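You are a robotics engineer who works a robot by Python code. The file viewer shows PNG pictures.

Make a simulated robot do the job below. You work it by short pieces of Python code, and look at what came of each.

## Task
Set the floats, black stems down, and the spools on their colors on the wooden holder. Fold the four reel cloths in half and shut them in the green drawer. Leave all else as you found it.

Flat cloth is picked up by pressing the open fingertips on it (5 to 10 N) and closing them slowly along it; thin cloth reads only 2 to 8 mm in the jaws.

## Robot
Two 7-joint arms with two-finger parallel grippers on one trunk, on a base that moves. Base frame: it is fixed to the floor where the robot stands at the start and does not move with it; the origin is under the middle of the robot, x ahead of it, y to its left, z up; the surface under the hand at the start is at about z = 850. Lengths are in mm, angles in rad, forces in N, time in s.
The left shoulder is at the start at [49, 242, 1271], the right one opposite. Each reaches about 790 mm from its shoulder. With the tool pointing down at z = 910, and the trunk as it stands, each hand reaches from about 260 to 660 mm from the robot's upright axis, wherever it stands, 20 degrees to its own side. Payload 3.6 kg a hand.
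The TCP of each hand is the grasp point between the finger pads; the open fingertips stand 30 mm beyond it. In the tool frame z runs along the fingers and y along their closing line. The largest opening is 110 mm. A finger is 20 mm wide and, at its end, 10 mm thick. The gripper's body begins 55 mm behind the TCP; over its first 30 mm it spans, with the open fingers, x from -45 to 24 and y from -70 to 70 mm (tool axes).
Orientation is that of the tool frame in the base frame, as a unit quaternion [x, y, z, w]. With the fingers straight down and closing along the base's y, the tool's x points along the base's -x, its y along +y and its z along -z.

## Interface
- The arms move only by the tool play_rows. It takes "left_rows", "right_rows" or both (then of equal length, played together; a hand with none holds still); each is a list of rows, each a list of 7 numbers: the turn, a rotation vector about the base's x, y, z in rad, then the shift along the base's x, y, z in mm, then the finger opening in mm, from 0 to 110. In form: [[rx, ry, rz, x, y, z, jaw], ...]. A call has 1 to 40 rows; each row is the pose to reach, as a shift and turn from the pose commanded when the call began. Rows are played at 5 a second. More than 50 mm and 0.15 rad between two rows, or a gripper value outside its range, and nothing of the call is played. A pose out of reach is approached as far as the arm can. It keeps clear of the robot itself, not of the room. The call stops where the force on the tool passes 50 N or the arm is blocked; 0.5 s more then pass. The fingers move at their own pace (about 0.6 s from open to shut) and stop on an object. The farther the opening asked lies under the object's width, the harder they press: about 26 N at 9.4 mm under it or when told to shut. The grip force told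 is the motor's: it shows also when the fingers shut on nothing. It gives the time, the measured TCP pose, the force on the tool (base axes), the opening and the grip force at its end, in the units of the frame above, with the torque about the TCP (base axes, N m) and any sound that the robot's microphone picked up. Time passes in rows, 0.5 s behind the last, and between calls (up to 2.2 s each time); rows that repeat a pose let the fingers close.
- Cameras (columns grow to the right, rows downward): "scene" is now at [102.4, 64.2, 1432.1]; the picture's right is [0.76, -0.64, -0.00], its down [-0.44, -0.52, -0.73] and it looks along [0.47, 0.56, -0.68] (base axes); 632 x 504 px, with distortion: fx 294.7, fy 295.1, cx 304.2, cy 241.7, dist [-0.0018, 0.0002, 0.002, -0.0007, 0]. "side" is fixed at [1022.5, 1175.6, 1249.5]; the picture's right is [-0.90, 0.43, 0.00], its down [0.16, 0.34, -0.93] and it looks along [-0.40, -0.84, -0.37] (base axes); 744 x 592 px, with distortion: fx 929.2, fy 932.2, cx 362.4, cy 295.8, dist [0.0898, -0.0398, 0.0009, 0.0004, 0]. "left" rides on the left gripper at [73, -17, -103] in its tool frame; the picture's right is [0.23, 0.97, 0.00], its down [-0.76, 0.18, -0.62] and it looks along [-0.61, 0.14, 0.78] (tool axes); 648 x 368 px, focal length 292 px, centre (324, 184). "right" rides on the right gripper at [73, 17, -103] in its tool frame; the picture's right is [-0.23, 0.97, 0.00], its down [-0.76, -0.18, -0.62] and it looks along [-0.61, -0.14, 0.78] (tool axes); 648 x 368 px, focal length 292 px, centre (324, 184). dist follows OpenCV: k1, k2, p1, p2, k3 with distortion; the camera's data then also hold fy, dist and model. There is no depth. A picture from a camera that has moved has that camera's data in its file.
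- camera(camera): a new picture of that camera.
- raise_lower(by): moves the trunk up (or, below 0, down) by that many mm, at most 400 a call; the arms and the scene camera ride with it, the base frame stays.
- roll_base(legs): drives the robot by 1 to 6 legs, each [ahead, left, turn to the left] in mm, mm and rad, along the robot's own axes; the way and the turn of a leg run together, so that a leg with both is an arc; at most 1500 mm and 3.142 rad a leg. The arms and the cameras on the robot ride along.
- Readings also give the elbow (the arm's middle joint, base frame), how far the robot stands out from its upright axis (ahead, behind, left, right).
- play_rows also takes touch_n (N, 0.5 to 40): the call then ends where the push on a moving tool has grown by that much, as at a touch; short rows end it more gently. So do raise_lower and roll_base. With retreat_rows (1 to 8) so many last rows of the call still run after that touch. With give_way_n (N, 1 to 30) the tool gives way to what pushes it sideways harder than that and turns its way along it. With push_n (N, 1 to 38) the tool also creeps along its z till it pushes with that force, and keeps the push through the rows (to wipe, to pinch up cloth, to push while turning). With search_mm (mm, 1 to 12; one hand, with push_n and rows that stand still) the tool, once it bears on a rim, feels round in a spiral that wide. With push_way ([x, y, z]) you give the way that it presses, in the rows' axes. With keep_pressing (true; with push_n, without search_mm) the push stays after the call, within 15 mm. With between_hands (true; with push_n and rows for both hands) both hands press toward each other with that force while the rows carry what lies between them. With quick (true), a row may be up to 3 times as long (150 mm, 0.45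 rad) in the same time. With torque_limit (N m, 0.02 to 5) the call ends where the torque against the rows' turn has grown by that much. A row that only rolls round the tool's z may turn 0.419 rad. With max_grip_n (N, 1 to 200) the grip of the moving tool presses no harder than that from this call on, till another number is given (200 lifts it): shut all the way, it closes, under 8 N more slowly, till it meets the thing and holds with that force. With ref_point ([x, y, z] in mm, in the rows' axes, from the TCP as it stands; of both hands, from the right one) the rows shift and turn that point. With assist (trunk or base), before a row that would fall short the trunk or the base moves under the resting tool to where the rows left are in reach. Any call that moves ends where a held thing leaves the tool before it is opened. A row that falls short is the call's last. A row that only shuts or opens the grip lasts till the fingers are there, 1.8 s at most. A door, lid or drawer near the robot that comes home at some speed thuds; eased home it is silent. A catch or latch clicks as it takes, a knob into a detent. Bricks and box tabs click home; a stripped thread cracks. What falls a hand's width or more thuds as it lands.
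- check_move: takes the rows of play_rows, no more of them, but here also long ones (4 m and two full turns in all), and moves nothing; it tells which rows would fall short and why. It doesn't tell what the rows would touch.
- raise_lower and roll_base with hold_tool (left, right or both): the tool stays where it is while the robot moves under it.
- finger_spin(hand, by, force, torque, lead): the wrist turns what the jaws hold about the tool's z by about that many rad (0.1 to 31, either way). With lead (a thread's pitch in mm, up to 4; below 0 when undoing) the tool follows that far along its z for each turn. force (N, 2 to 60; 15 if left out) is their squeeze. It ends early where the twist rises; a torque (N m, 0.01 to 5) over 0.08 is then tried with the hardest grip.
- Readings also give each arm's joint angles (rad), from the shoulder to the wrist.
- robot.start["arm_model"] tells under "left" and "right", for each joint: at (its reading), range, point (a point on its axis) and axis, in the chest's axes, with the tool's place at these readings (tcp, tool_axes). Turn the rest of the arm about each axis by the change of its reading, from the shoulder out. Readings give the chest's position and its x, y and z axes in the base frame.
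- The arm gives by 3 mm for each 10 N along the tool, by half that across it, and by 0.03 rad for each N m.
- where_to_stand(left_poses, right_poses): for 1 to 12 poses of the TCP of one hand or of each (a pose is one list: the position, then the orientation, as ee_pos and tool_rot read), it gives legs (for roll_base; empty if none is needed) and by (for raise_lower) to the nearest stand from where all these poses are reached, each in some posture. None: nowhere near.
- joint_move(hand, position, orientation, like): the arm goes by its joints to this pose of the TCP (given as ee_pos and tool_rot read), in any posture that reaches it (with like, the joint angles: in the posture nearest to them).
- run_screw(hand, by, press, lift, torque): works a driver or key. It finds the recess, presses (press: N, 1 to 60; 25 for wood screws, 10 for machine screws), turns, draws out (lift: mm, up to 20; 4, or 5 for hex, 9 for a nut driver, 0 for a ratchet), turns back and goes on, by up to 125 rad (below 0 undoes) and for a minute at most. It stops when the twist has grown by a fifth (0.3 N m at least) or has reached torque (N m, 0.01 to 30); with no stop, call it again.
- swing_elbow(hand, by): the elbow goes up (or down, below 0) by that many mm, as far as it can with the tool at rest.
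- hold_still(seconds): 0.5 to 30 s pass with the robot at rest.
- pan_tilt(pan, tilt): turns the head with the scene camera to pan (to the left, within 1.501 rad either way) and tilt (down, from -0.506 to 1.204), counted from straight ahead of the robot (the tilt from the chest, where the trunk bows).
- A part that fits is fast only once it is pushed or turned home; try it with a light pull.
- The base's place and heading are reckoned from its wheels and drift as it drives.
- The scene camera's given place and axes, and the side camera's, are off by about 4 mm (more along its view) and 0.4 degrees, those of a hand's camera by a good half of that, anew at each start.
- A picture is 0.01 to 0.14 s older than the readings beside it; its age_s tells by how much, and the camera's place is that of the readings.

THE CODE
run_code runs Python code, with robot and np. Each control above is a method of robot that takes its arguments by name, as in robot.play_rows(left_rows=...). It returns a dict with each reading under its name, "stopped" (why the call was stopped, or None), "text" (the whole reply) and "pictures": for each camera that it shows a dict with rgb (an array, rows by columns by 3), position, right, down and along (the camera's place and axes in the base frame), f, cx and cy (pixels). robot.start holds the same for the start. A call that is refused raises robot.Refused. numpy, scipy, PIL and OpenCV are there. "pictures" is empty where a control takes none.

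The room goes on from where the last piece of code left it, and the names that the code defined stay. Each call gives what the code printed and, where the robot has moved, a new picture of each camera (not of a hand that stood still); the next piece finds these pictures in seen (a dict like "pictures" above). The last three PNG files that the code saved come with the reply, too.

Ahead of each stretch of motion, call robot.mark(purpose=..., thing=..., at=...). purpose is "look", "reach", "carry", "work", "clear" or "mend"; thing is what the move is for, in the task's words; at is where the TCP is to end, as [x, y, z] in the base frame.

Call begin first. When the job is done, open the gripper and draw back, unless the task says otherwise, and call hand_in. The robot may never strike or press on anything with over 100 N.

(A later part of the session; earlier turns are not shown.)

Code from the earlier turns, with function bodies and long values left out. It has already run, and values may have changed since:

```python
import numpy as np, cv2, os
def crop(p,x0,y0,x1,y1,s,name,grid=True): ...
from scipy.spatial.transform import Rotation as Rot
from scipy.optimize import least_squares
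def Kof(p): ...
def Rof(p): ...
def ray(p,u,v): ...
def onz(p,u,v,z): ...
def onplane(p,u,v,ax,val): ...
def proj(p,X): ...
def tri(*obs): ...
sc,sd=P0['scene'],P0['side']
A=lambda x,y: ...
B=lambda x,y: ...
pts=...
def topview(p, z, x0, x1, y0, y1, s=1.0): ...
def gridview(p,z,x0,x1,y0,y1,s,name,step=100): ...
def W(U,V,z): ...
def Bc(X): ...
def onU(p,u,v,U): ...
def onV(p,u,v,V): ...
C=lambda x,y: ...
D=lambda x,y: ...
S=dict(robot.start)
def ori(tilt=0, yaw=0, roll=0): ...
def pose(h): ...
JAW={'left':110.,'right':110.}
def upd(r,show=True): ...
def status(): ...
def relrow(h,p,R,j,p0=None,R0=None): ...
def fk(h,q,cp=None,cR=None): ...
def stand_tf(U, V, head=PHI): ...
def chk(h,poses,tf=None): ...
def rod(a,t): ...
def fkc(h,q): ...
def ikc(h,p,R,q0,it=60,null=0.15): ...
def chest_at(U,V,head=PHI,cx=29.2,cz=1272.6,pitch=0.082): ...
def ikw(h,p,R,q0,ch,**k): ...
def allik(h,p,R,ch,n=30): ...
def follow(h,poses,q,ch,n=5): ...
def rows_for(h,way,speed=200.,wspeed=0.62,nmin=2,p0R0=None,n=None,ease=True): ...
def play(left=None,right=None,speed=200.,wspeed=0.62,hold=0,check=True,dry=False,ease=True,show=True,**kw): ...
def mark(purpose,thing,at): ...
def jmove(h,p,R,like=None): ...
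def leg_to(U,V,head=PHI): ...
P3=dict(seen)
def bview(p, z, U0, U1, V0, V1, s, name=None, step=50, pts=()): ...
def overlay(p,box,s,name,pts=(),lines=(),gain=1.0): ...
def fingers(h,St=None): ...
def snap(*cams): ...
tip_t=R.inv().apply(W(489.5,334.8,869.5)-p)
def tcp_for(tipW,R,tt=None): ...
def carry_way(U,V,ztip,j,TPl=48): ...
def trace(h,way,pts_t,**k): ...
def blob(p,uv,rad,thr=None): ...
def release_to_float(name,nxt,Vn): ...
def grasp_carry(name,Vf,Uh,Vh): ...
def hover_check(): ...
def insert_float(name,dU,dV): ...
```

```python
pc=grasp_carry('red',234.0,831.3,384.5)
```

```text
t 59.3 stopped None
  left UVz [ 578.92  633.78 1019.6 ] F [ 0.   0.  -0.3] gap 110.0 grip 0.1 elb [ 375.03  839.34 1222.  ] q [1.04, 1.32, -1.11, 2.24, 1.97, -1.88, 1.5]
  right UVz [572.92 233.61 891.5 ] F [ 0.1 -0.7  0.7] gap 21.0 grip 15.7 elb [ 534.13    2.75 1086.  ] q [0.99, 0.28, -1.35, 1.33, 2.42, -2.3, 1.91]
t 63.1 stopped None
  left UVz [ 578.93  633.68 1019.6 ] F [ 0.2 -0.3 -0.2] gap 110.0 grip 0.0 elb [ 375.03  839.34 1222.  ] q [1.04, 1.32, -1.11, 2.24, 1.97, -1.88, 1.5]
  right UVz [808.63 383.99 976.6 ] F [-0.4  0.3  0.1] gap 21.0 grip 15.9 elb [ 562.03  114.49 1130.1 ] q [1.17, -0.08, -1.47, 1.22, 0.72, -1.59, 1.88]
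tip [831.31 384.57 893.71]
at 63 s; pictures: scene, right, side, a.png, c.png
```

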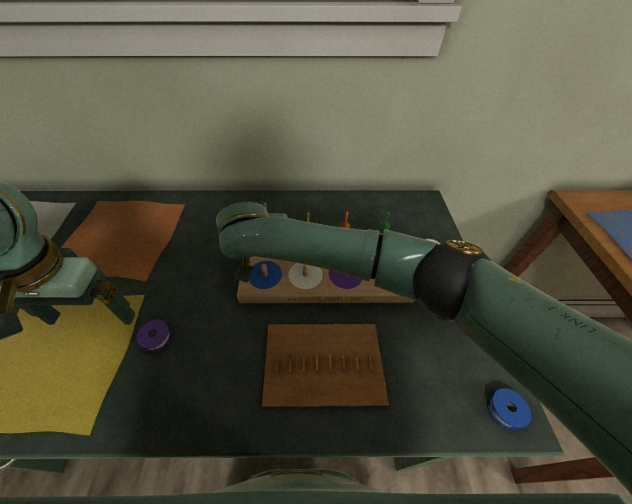

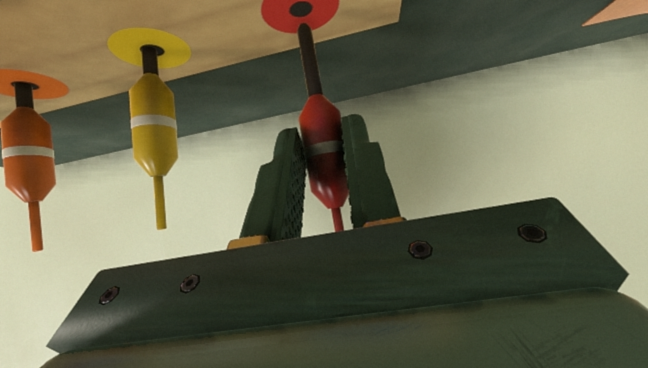

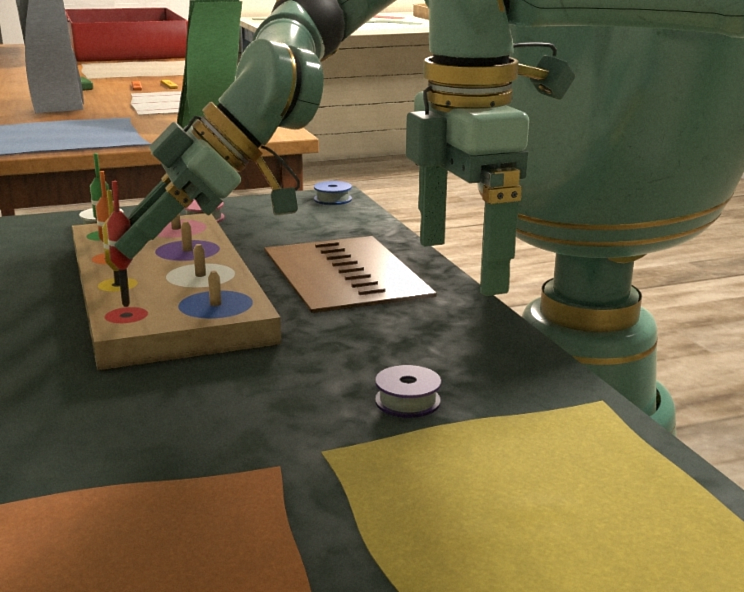

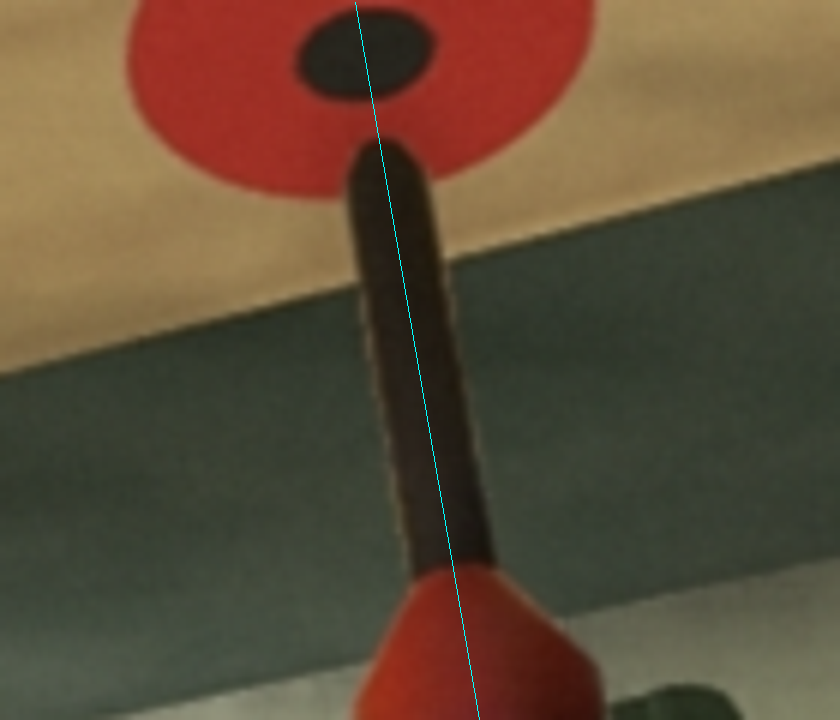

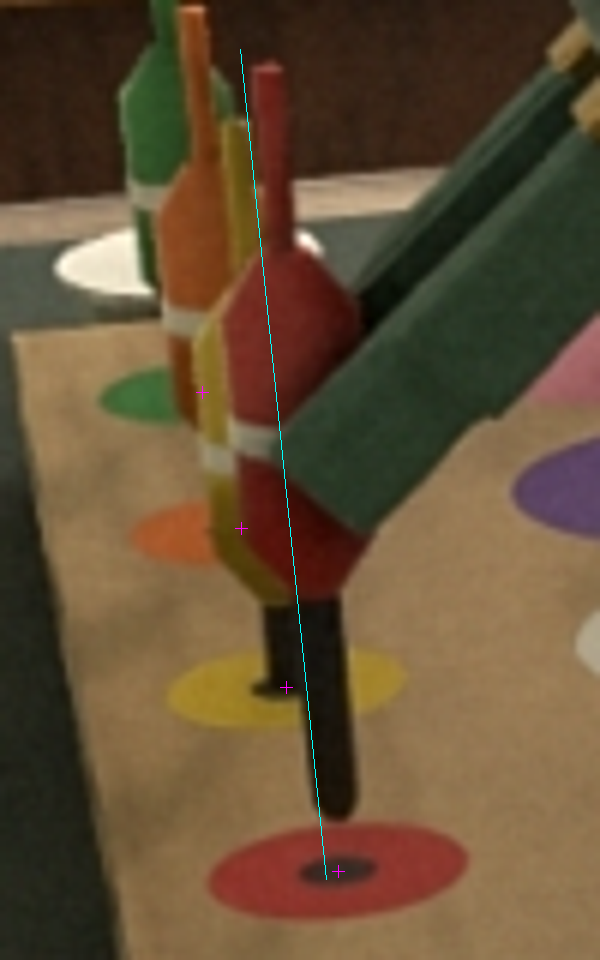

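```python
if insert_float('red',0,-0.3):
    Pr=snap('right')
    p,R=pose('right'); b=Bc(p)
    mark('clear','red float',p-R.apply([0,0,45]))
    upd(robot.play_rows(right_rows=[[0,0,0,0,0,0,36]]),False); JAW['right']=36
    mark('reach','pink spool',W(686,-19,925))
    play(right=[(p-R.apply([0,0,40]),R,36),(W(715,290,1010),ori(30),50),(W(688,80,985),ori(8),75),(W(686,-19,925),ori(0),78)],
         left=[(W(600,612,970),ori(0),90),(W(609,600,925),ori(0),78)])
    pc=snap('right','left','side','scene')
    bview(pc['right'],876,630,740,-75,35,5,'a.png',step=10,pts=[(686,-19)])
    bview(pc['left'],876,555,665,545,655,5,'b.png',step=10,pts=[(609,600)])
    overlay(pc['left'],(160,40,520,260),3,'c.png',lines=fingers('left'),gain=1.8)
```

```text
t 65.4 stopped stopped in row 7 (right hand): the force on the tool changed by as much as was asked; the commanded pose now lies on the row's line, as far along as the tool got
  left UVz [ 578.64  633.65 1019.7 ] F [0.1 0.2 0.2] gap 110.0 grip 0.0 elb [ 375.03  839.34 1222.  ] q [1.04, 1.32, -1.11, 2.24, 1.97, -1.88, 1.5]
  right UVz [808.47 383.67 943.3 ] F [-0.8  0.1  0.3] gap 21.0 grip 15.5 elb [ 556.01  120.67 1120.9 ] q [1.14, -0.1, -1.52, 1.13, 0.66, -1.49, 1.89]
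tip [831.   384.08 860.37]
t 69.3 stopped None
  left UVz [608.84 599.76 925.1 ] F [ 0.4 -0.2  0.3] gap 78.1 grip 0.1 elb [ 412.98  807.22 1162.  ] q [0.89, 1.09, -1.19, 2.04, 1.67, -1.75, 1.45]
  right UVz [685.61 -19.75 924.4 ] F [-0.7  0.   0. ] gap 77.3 grip 0.1 elb [ 439.84 -174.77 1129.9 ] q [0.82, 0.93, -0.94, 1.73, 1.71, -1.9, 1.26]
at 69 s; pictures: scene, right, left, side, a.png, b.png, c.png
```

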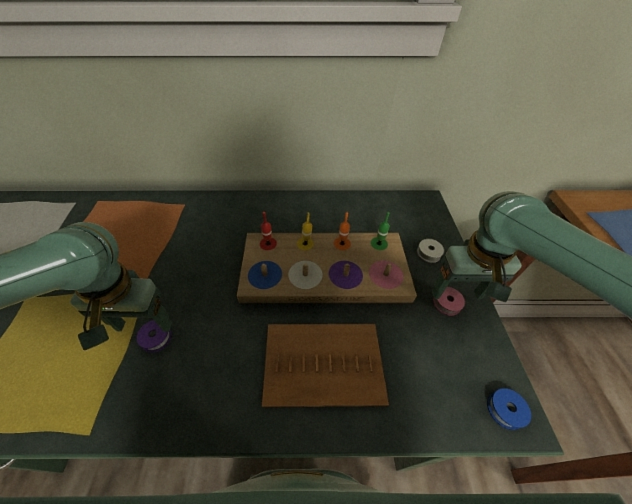

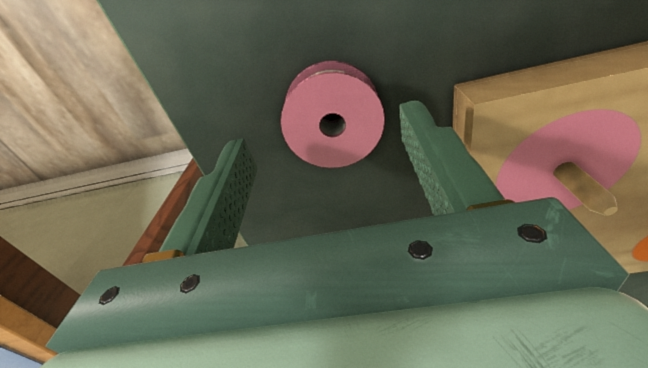

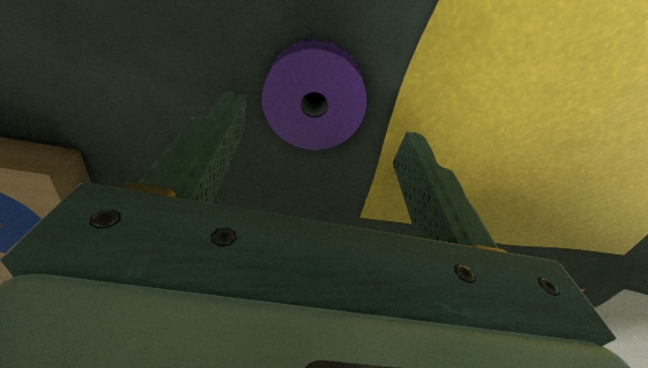

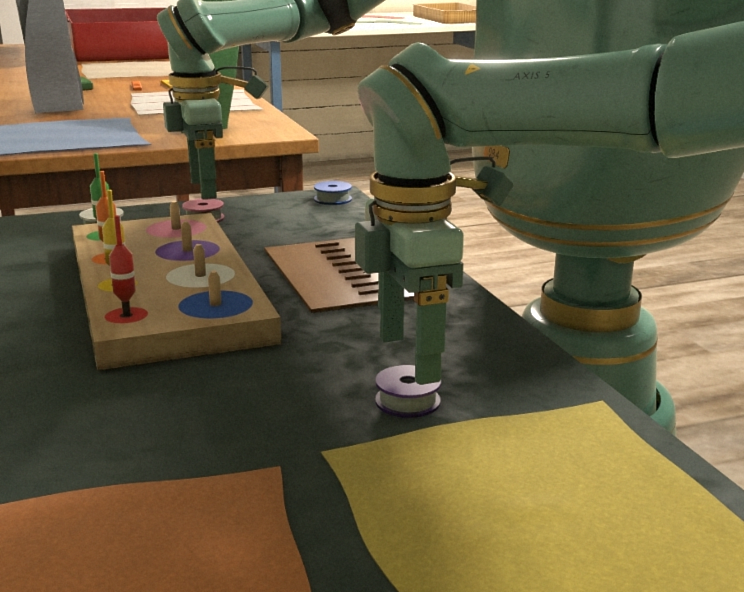

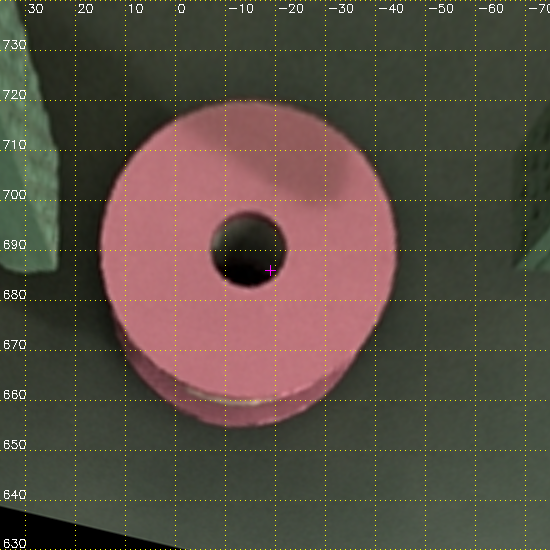

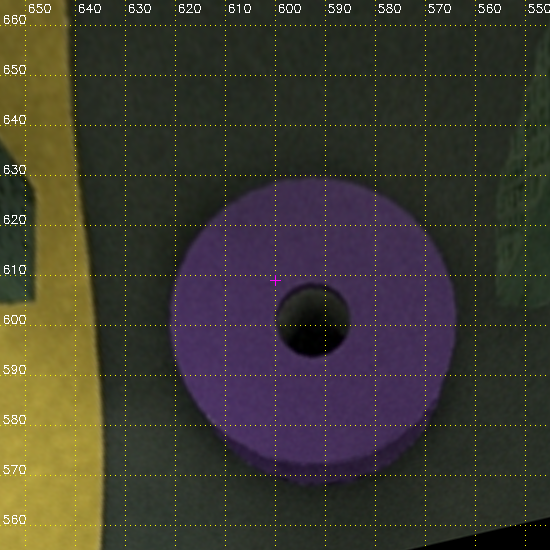

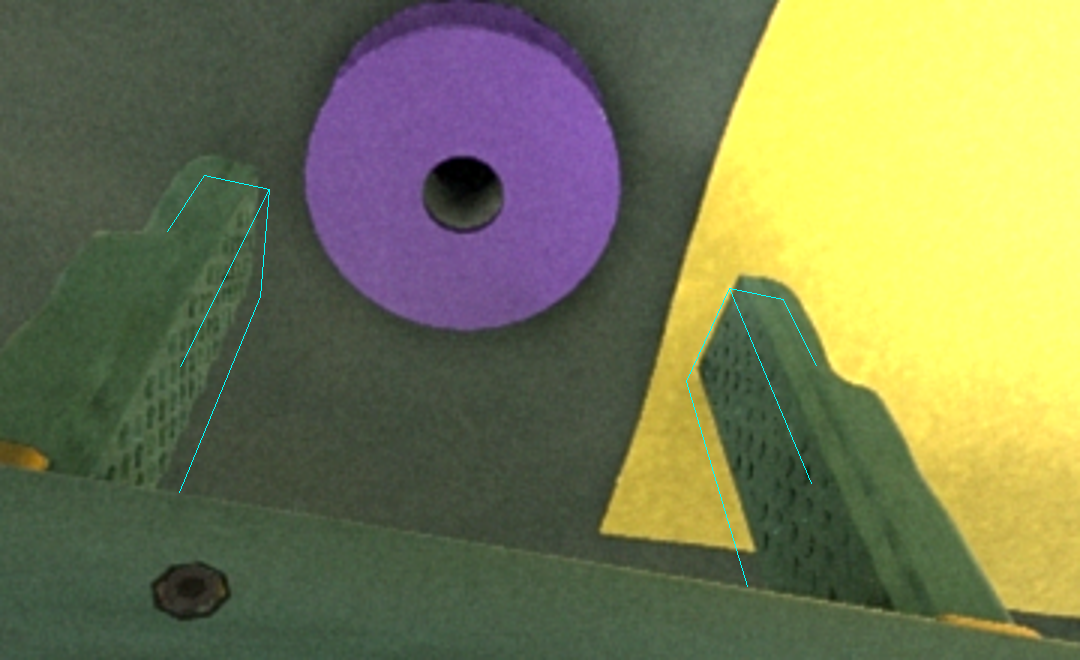

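```python
PS=pc; SS=dict(S)
def toolcam(h,p,St):
    P=np.array(St[h+'_ee_pos']);R=Rot.from_quat(St[h+'_tool_rot']); q=dict(p)
    q['position']=R.inv().apply(np.array(p['position'])-P)
    for k in('right','down','along'): q[k]=R.inv().apply(p[k])
    return q
TC={h:toolcam(h,PS[h],SS) for h in('left','right')}
for h in TC: print(h,TC[h]['position'],TC[h]['along'])
z=lambda x,y,x0,y0,s:(x0+(x+.5)/s-.5,y0+(y+.5)/s-.5)
obs=[('right',59.6,-1,10,z(425,399,120,0,3)),('right',59.6,-1,-10,z(461,492,120,0,3)),('right',59.6,1,10,z(782,322,120,0,3)),
('right',35.8,-1,10,z(333,357,200,40,4)),('right',35.8,-1,-10,z(379,482,200,40,4)),('right',35.8,1,10,z(626,292,200,40,4)),
('right',110,-1,10,(213.5,145.5)),('right',110,-1,-10,(231,175)),('right',110,1,10,(435,97)),
('left',78.1,-1,10,z(257,170,160,40,3)),('left',78.1,1,10,z(739,275,160,40,3)),('left',78.1,1,-10,z(698,368,160,40,3)),
('left',110,1,10,z(408,275,320,60,3.5)),('left',110,1,-10,z(352,378,320,60,3.5)),('left',110,-1,10,(210,87.5))]
scr={'right':[(108,295),(189,283.5),(420,249.5),(532,232.5)],'left':[(105,219),(223,236.5),(464,273),(548,286)]}
def adj(p,t,r):
    q=dict(p); q['position']=np.array(p['position'])+t; Rr=Rot.from_rotvec(r)
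    for k in('right','down','along'): q[k]=Rr.apply(p[k])
    return q
def res(x):
    c={'right':adj(TC['right'],x[0:3],x[3:6]),'left':adj(TC['left'],x[6:9],x[9:12])}; r=[]
    for h,g,sg,xx,uv in obs: r+=list(proj(c[h],(xx*x[13]/10,sg*(g+x[12])/2,30))-uv)
    for h in c:
        for y,uv in zip((-x[16],-x[17],x[17],x[16]),scr[h]): r+=list(proj(c[h],(x[14],y,x[15]))-uv)
    return np.r_[r,x[0:3]/2.5,x[3:6]/.004,x[6:9]/2.5,x[9:12]/.004,x[12]/1.5,(x[13]-10)/.5,(x[14]-24)/3]
sol=least_squares(res,np.r_[np.zeros(13),10,24,-58,52,28],x_scale=np.r_[[1]*3,[.003]*3,[1]*3,[.003]*3,[1]*6]); x=sol.x
print(x[0:3],np.degrees(x[3:6]),x[6:9],np.degrees(x[9:12]),x[12:]); print(sol.fun[:46])
CAL={'right':(x[0:3],x[3:6]),'left':(x[6:9],x[9:12])}
def fix(h,p):
    # corrected hand camera (tool axes are recovered from the camera's own axes)
    Rt=Rot.from_matrix(Rof(p).T@Rof(TC[h])); return adj(p,Rt.apply(CAL[h][0]),Rt.apply(CAL[h][1]))
def spool_fit(p,U,V,z,name=None):
    im=bview(p,z,U-45,U+45,V-45,V+45,4).astype(float)
    g=cv2.GaussianBlur(im,(0,0),1.2); out=[]
    from scipy.ndimage import map_coordinates as mc
    def score(c,r,a0=0,a1=2*np.pi):
        a=np.linspace(a0,a1,90); f=lambda rr:np.stack([mc(g[...,k],[180-4*(c[0]+rr*np.cos(a))-.5,180-4*(c[1]+rr*np.sin(a))-.5],order=1) for k in range(3)],1)
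        return np.sqrt(np.linalg.norm(f(r-.5)-f(r+.5),axis=1)).mean()
    best=max(((score((a,b),7.5)+score((a,b),29),a,b) for a in np.arange(-12,12.1,1) for b in np.arange(-12,12.1,1)))
    from scipy.optimize import minimize
    s=minimize(lambda x:-(score(x[:2],x[2])+.5*score(x[:2],x[2]*.258)),[best[1],best[2],29],method='Nelder-Mead',options=dict(initial_simplex=np.array([best[1],best[2],29])+np.vstack([np.zeros(3),np.eye(3)*.7])))
    c=(U+s.x[0],V+s.x[1])
    if name: bview(p,z,U-45,U+45,V-45,V+45,5,name,step=10,pts=[c,(c[0]+s.x[2],c[1]),(c[0],c[1]+s.x[2]),(c[0],c[1]-s.x[2])])
    return np.array([*c,2*s.x[2]])
print('pink',spool_fit(fix('right',PS['right']),688,-16,876),'purple',spool_fit(fix('left',PS['left']),604,595,876))
print('purple earlier',spool_fit(fix('left',P3['left']),604,595,876))
print('tri purple',Bc(tri((fix('left',P3['left']),*blob(P3['left'],(271,83),12)),(fix('left',PS['left']),*blob(PS['left'],(314,104),18)))[0]))
```

```text
left [  73.14  -17.06 -102.76] [-0.61  0.14  0.78]
right [  72.62   18.21 -103.64] [-0.61 -0.14  0.78]
[-0.02 -0.99  2.8 ] [-0.11 -0.08  0.13] [-4.26  1.03  2.06] [0.12 0.03 0.  ] [  1.24   9.71  23.45 -63.91  45.78  25.13]
[-1.05  1.42 -0.13  1.2   0.55  0.79 -0.13  0.31 -0.25  0.54  0.    0.56  0.88 -1.4  -0.66 -1.52  0.36 -1.1   0.6  -0.49  0.26 -0.3  -0.4  -0.02 -0.62 -0.74
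 -0.91  0.2   0.47  0.55  0.17 -0.08 -0.07 -0.42 -0.18 -0.25  0.16  0.29  0.06 -0.04 -0.07  0.28  0.1   0.22  0.09 -0.08]
pink [688.91 -15.37  58.08] purple [604.15 592.9   56.47]
purple earlier [604.6  593.44  57.33]
tri purple [605.67 592.9  871.05]
at 69 s; pictures: none, as the robot has not moved
```

```python
CAL={'right':(np.array([-0.4,0.2,2.2]),x[3:6].copy()),'left':(np.array([-4.1,1.0,2.3]),x[9:12].copy())}
cr=spool_fit(fix('right',PS['right']),688,-16,876); print(cr)
mark('reach','pink spool and purple spool',W(cr[0],cr[1],884))
play(right=[(W(cr[0],cr[1],908),ori(0),72),(W(cr[0],cr[1],884),ori(0),70)],left=[(W(606,593,908),ori(0),70),(W(606,593,882),ori(0),68)],speed=60,touch_n=4,ease=False)
if not S['stopped']:
    upd(robot.play_rows(right_rows=[[0,0,0,0,0,0,50]],left_rows=[[0,0,0,0,0,0,50]])); JAW.update(left=50,right=50)
pc=snap('right','left','side')
overlay(pc['side'],(340,330,480,440),6,'c.png')
```

```text
[689.6  -14.24  58.33]
t 71.5 stopped None
  left UVz [606.23 593.34 881.5 ] F [0.  0.1 0. ] gap 66.9 grip 0.0 elb [ 411.68  798.02 1140.9 ] q [0.81, 1.03, -1.21, 1.97, 1.54, -1.65, 1.4]
  right UVz [689.62 -14.18 885.  ] F [-0.5  0.2  0.1] gap 71.1 grip 0.1 elb [ 441.5  -161.51 1111.1 ] q [0.77, 0.86, -0.94, 1.64, 1.6, -1.81, 1.19]
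t 72.0 stopped None
  left UVz [605.41 593.45 882.  ] F [0.  0.  0.2] gap 56.0 grip 15.8 elb [ 411.77  799.03 1141.  ] q [0.81, 1.04, -1.21, 1.97, 1.54, -1.65, 1.4]
  right UVz [690.02 -14.14 884.5 ] F [-0.4  0.   0. ] gap 57.1 grip 18.0 elb [ 442.17 -160.33 1111.  ] q [0.77, 0.86, -0.94, 1.64, 1.6, -1.81, 1.19]
at 72 s; pictures: scene, right, left, side, c.png
```

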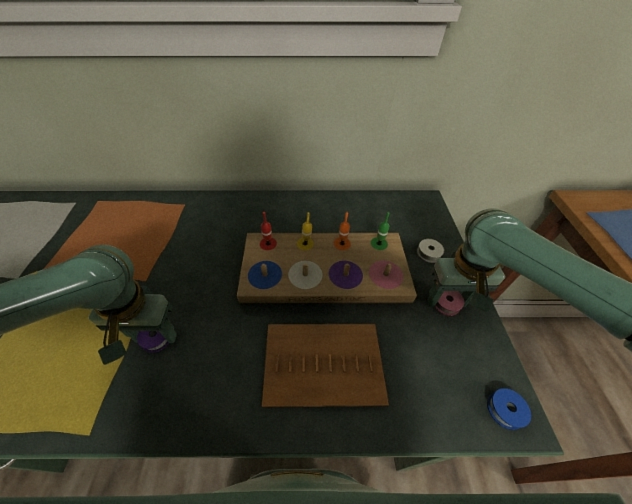

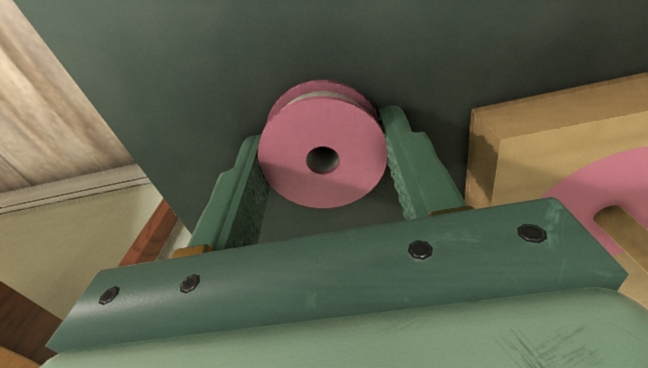

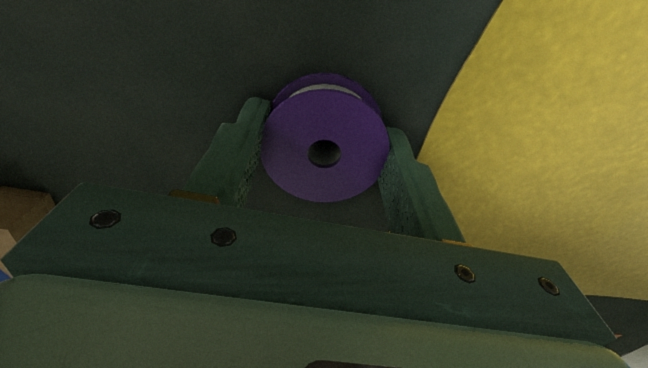

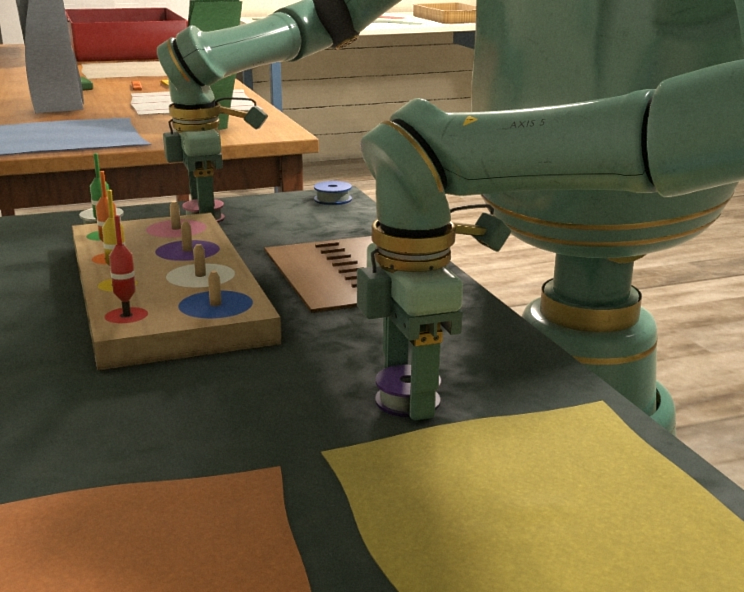

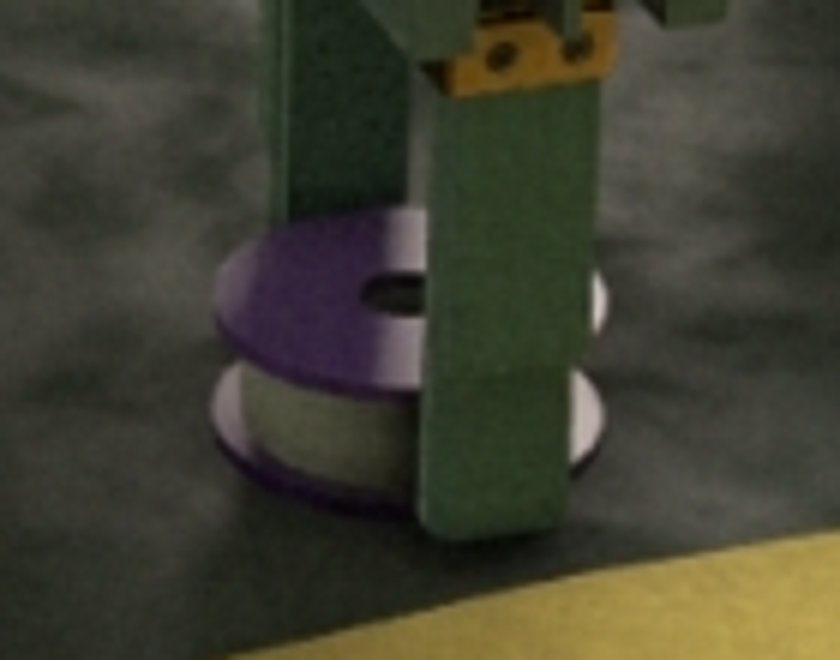

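```python
hr=fix('right',PS['right'])
PEGS={k:B(*pts[n][1])[1:] for k,n in dict(blue='pegtop_blue',white='pegtop_wh',purple='pegtop_pur',pink='pegtop_pink').items()}
print('peg top',Bc(onz(hr,610,211,919)), Bc(tri((hr,610,211),(sd,PEGS['pink'][0],PEGS['pink'][1]+.7))[0]))
bview(hr,885.5,690,800,60,170,5,'b.png',step=10)
def spool_in_tool(h,p):
    P,R=pose(h); b=Bc(P); c=spool_fit(fix(h,p),b[0],b[1],b[2]-8.5); return c-[b[0],b[1],0]
print('in hand R',spool_in_tool('right',pc['right']),'L',spool_in_tool('left',pc['left']))
b=Bc(pose('right')[0]); tgt=(742.5,118)
mark('carry','pink spool',W(*tgt,958))
play(right=[(W(b[0]+3,b[1]+4,925),ori(0),50),(W(720,55,966),ori(0),50),(W(*tgt,958),ori(0),50)],speed=170)
def spool_hover(h):
    pc=snap(h,'side','scene'); P,R=pose(h); b=Bc(P)
    print('in hand',spool_in_tool(h,pc[h]))
    bview(fix(h,pc[h]),885.5,b[0]-60,b[0]+50,b[1]-55,b[1]+55,5,'a.png',step=10,pts=[b[:2]])
    u,v=proj(pc['side'],P-[0,0,45]).astype(int); overlay(pc['side'],(u-60,v-55,u+60,v+55),7,'c.png')
    return pc
pc=spool_hover('right')
```

```text
peg top [747.91 117.08 919.  ] [740.88 113.83 920.7 ]
in hand R [-0.43  1.15 58.25] L [-0.9  -1.02 57.4 ]
t 73.9 stopped None
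  left UVz [605.62 593.37 882.1 ] F [ 0.  -0.2  0.4] gap 56.0 grip 15.0 elb [ 411.77  799.03 1141.  ] q [0.81, 1.04, -1.21, 1.97, 1.54, -1.65, 1.4]
  right UVz [741.91 118.16 957.7 ] F [-0.4  0.1 -0.2] gap 57.1 grip 15.6 elb [ 529.79  -77.31 1127.  ] q [1.07, 0.54, -1.08, 1.53, 1.78, -2.1, 1.55]
in hand [-0.27  0.78 58.57]
at 74 s; pictures: scene, right, side, b.png, a.png, c.png
```

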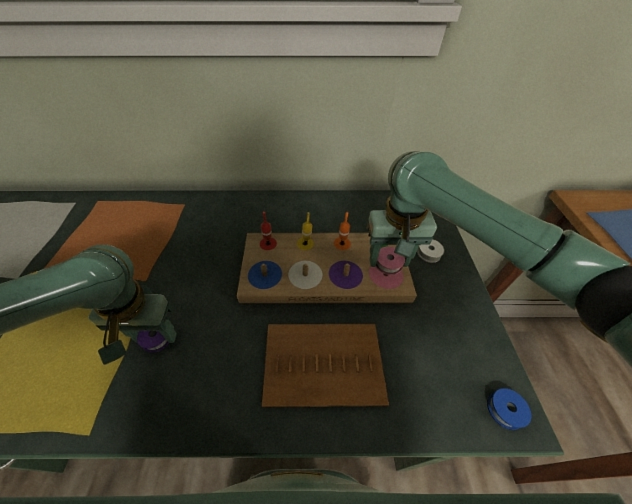

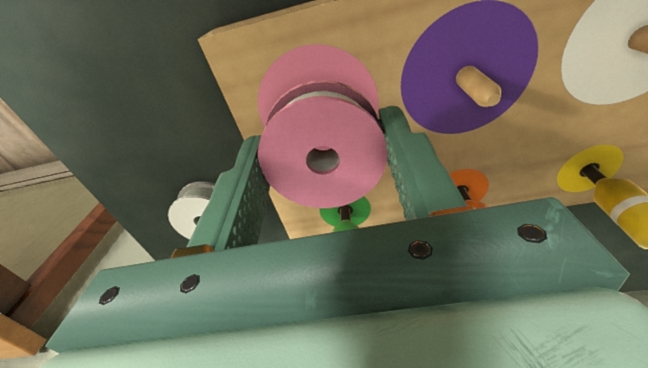

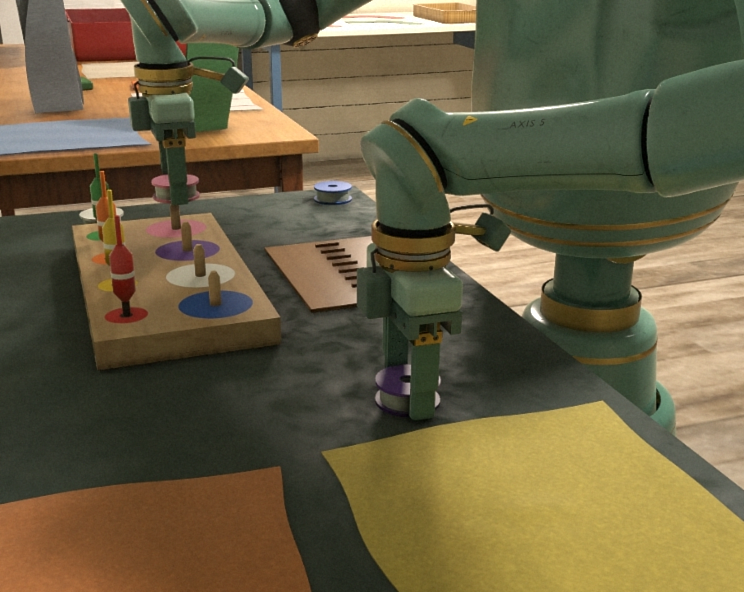

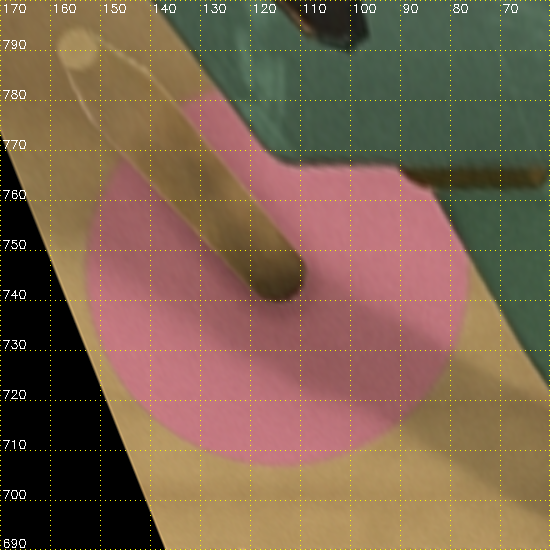

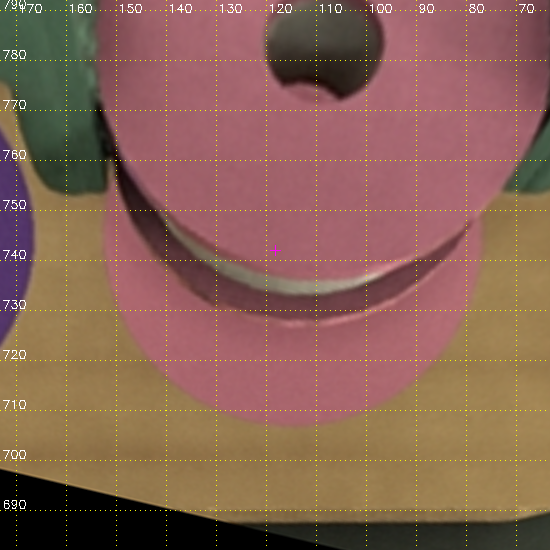

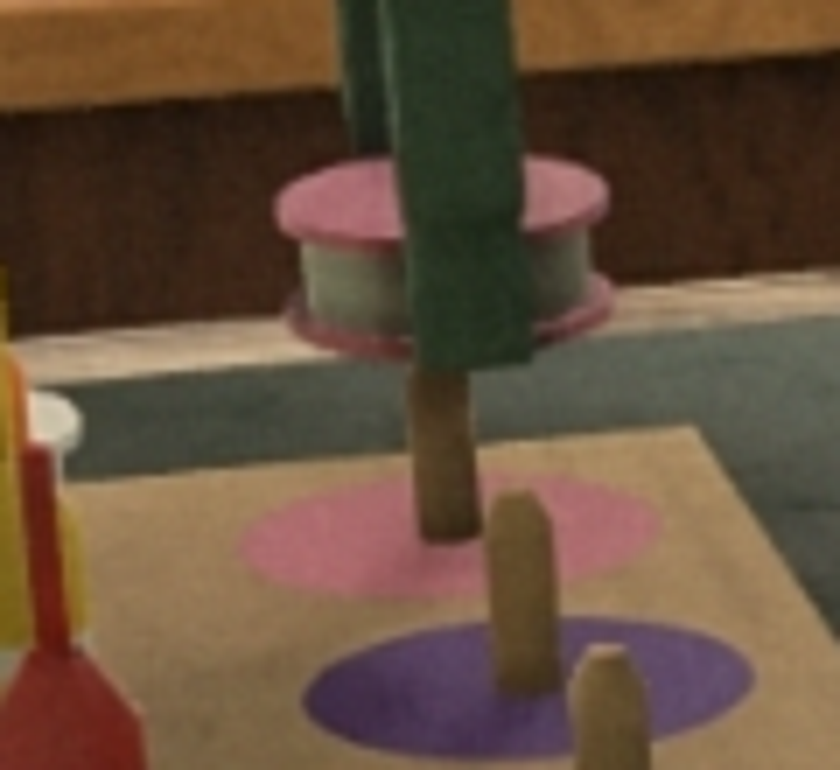

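```python
Ppink=pc
def seat_spool(h,name,dU,dV):
    e=Bc(pose(h)[0])+[dU,dV,0]
    mark('carry',name+' spool',W(e[0],e[1],917))
    play(**{h:[(W(e[0],e[1],e[2]-3),ori(0),50),(W(e[0],e[1],908),ori(0),50)]},speed=30,touch_n=3,ease=False)
    return Bc(pose(h)[0])
b=seat_spool('right','pink',3.1,-4.0)
pc=snap('right','side'); P=pose('right')[0]
u,v=proj(pc['side'],P-[0,0,20]).astype(int); overlay(pc['side'],(u-60,v-55,u+60,v+55),7,'c.png')
```

```text
t 76.7 stopped stopped in row 9 (right hand): the force on the tool changed by as much as was asked; the commanded pose now lies on the row's line, as far along as the tool got
  left UVz [605.31 593.44 882.2 ] F [ 0.1 -0.4  0.2] gap 56.0 grip 15.1 elb [ 411.77  799.03 1141.  ] q [0.81, 1.04, -1.21, 1.97, 1.54, -1.65, 1.4]
  right UVz [745.48 114.13 915.  ] F [ 0.2 -0.3  0.4] gap 57.1 grip 15.8 elb [ 520.86  -70.25 1107.  ] q [0.99, 0.51, -1.06, 1.44, 1.64, -1.98, 1.42]
at 77 s; pictures: scene, right, side, c.png
```

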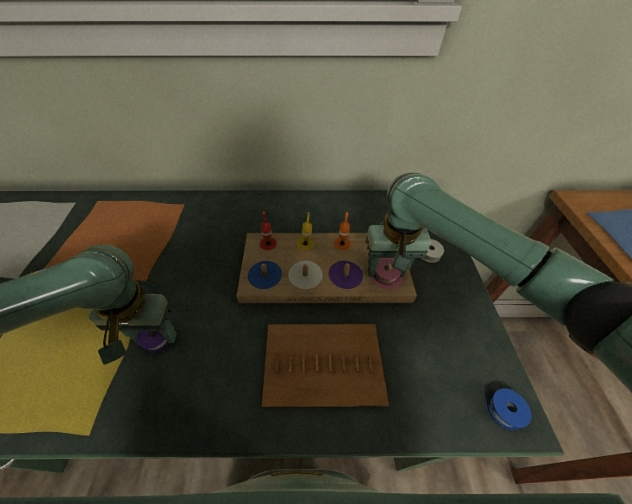

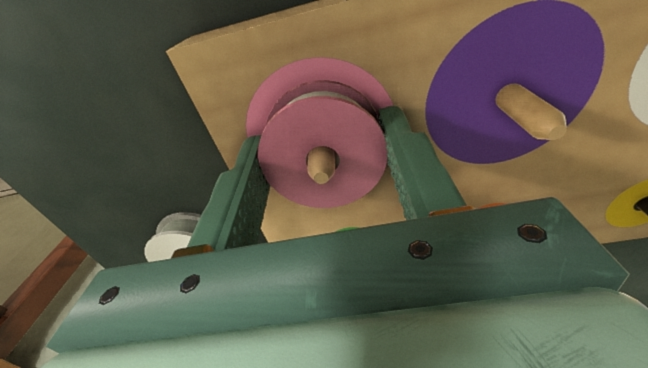

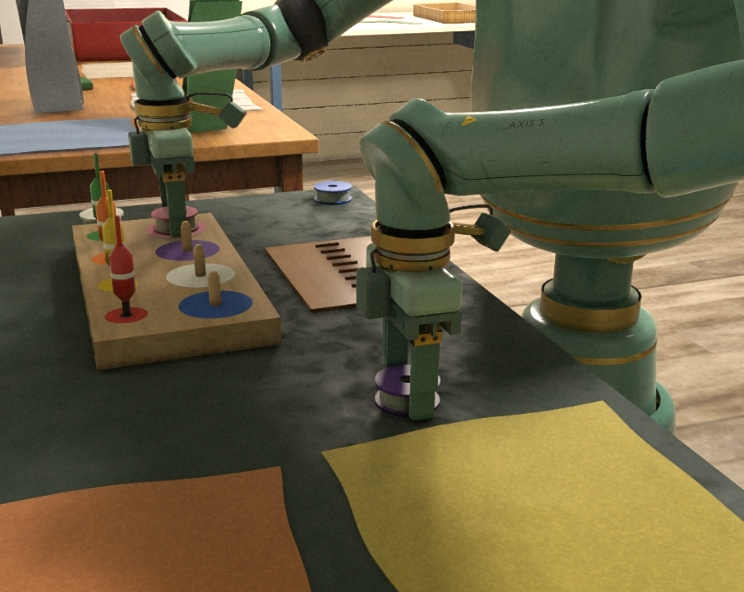

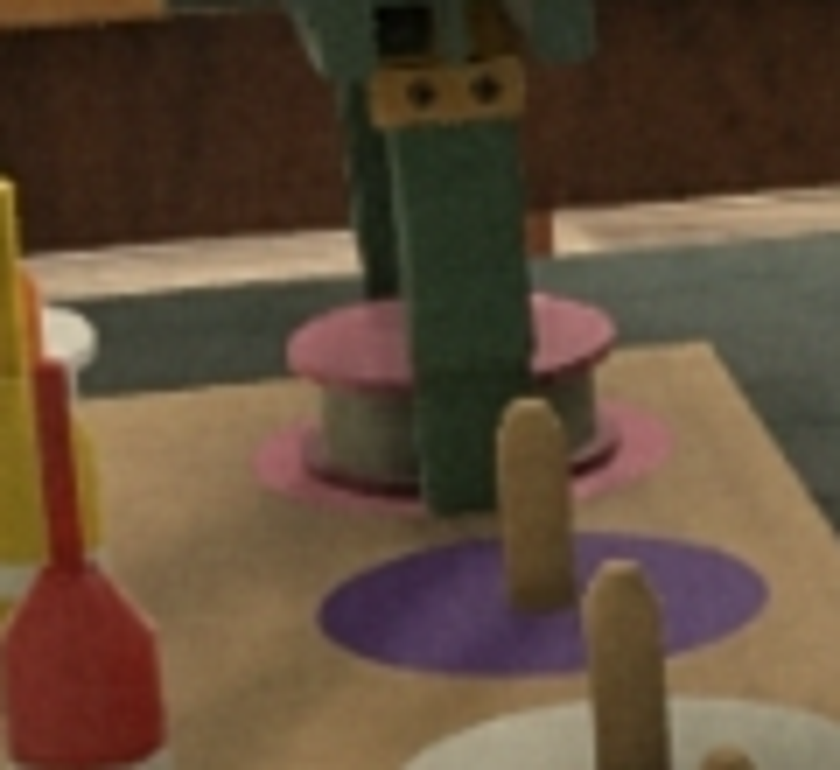

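```python
hr=fix('right',Ppink['right']); wh=Bc(onz(hr,199,221,876)); print('white',wh)
b=Bc(pose('right')[0]); bl=Bc(pose('left')[0])
mark('clear','pink spool',W(b[0],b[1],960))
upd(robot.play_rows(right_rows=[[0,0,0,0,0,0,70]]),False); JAW['right']=70
mark('carry','purple spool',W(743,205,958))
play(right=[(W(b[0],b[1],958),ori(0),70),(W(760,40,965),ori(0),74),(W(812,-8,950),ori(0),76),(W(828,-11,925),ori(0),76)],
     left=[(W(bl[0]+4,bl[1]-8,925),ori(0),50),(W(670,470,972),ori(0),50),(W(730,290,972),ori(0),50),(W(743,205,958),ori(0),50)])
pc=spool_hover('left'); Pw=snap('right')
cw=spool_fit(fix('right',Pw['right']),828,-11,876,'b.png'); print('white',cw)
```

```text
white [828.1  -16.26 876.  ]
t 81.0 stopped None
  left UVz [742.91 204.79 958.  ] F [ 0.2  0.1 -0.3] gap 56.0 grip 15.4 elb [ 560.28  429.1  1173.  ] q [1.29, -0.29, -1.32, 0.73, 1.67, -1.86, 1.57]
  right UVz [827.56 -10.52 925.2 ] F [-0.2 -0.2 -0.1] gap 76.2 grip 0.0 elb [ 544.18  -64.55 1141.  ] q [1.13, 0.49, -0.95, 0.9, 1.6, -1.87, 0.87]
in hand [-0.94 -0.54 57.43]
white [831.19 -14.13  59.03]
at 81 s; pictures: scene, right, left, side, a.png, c.png, b.png
```

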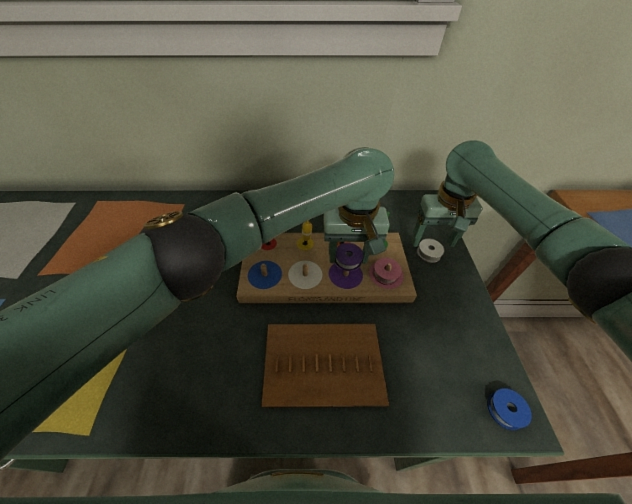

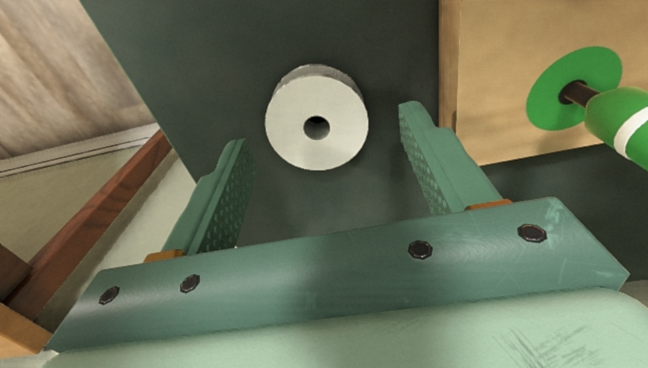

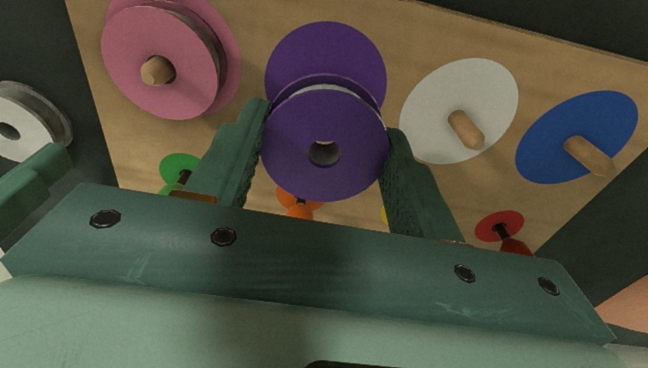

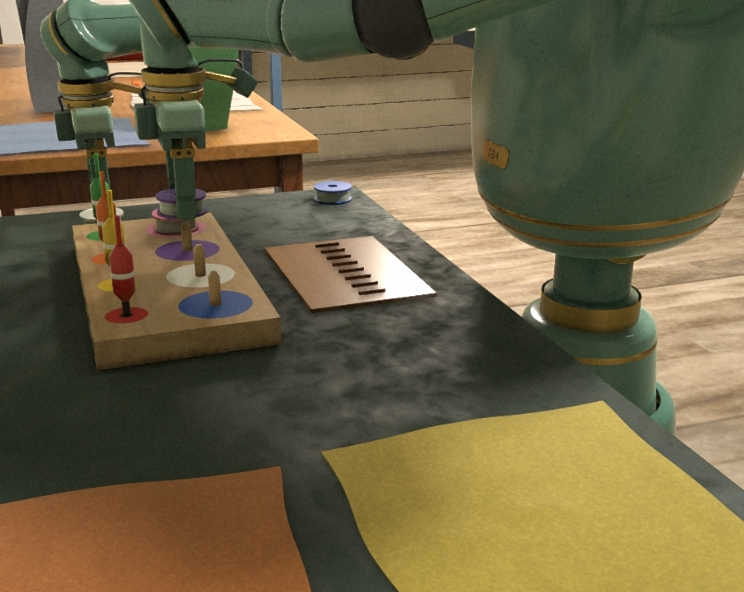

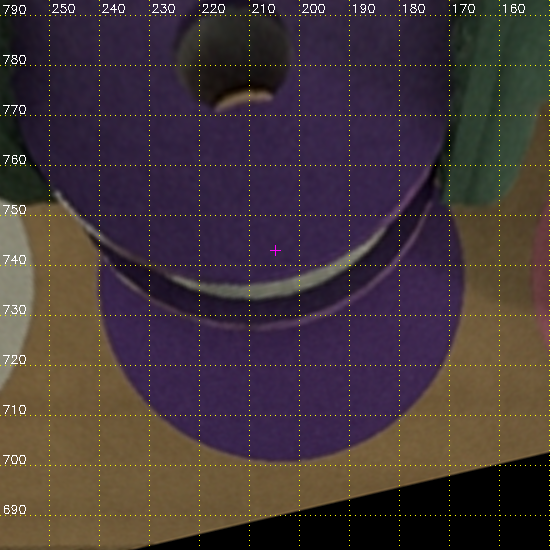

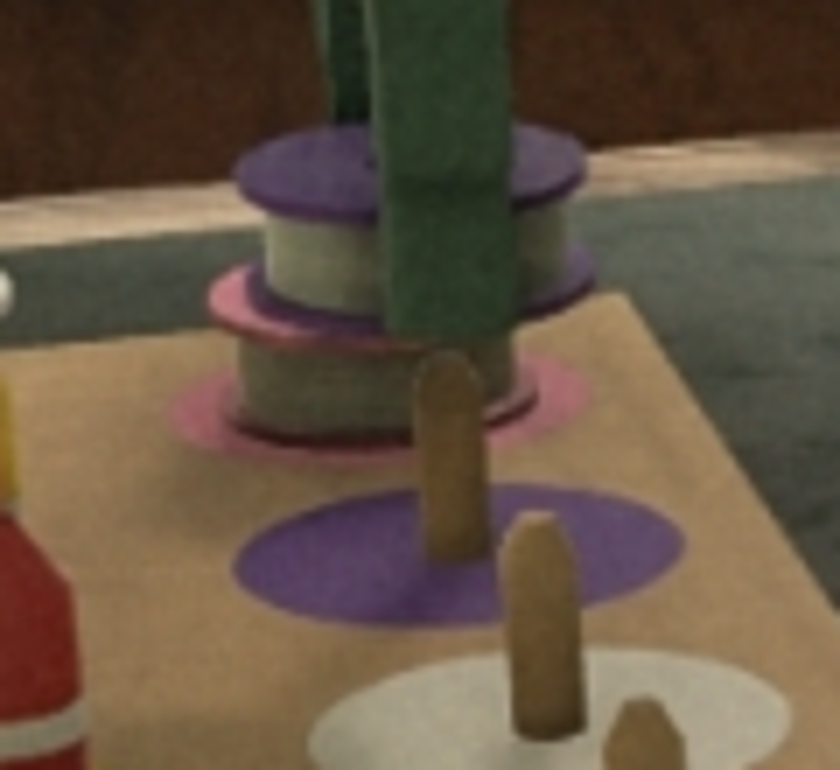

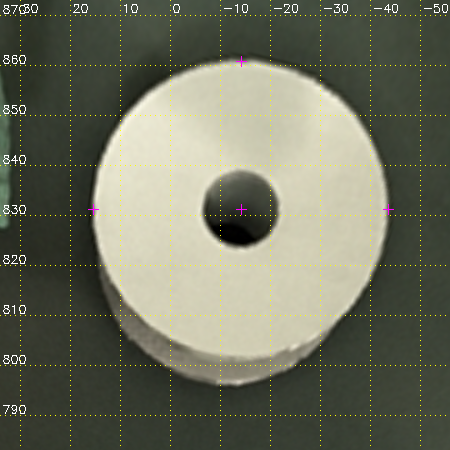

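```python
e=Bc(pose('left')[0])+[-3.1,-0.2,0]
mark('carry','purple spool',W(e[0],e[1],912))
play(left=[(W(e[0],e[1],e[2]-3),ori(0),50),(W(e[0],e[1],904),ori(0),50)],
     right=[(W(830.2,-14.2,910),ori(0),74),(W(830.2,-14.2,885),ori(0),70)],speed=30,touch_n=3,ease=False)
pc=snap('left','side','right'); P=pose('left')[0]
u,v=proj(pc['side'],P-[0,0,20]).astype(int); overlay(pc['side'],(u-60,v-55,u+60,v+55),7,'c.png')
```

```text
t 83.9 stopped stopped in row 10 (left hand): the force on the tool changed by as much as was asked; the commanded pose now lies on the row's line, as far along as the tool got
  left UVz [740.08 203.98 910.6 ] F [-0.3 -0.3  0.1] gap 55.7 grip 15.1 elb [ 545.66  409.38 1157.9 ] q [1.22, -0.35, -1.35, 0.56, 1.56, -1.72, 1.43]
  right UVz [830.2  -14.45 888.4 ] F [-0.3 -0.2  0.1] gap 70.0 grip 0.0 elb [ 546.7   -49.18 1132.1 ] q [1.1, 0.44, -0.95, 0.76, 1.51, -1.73, 0.74]
at 84 s; pictures: scene, right, left, side, c.png
```

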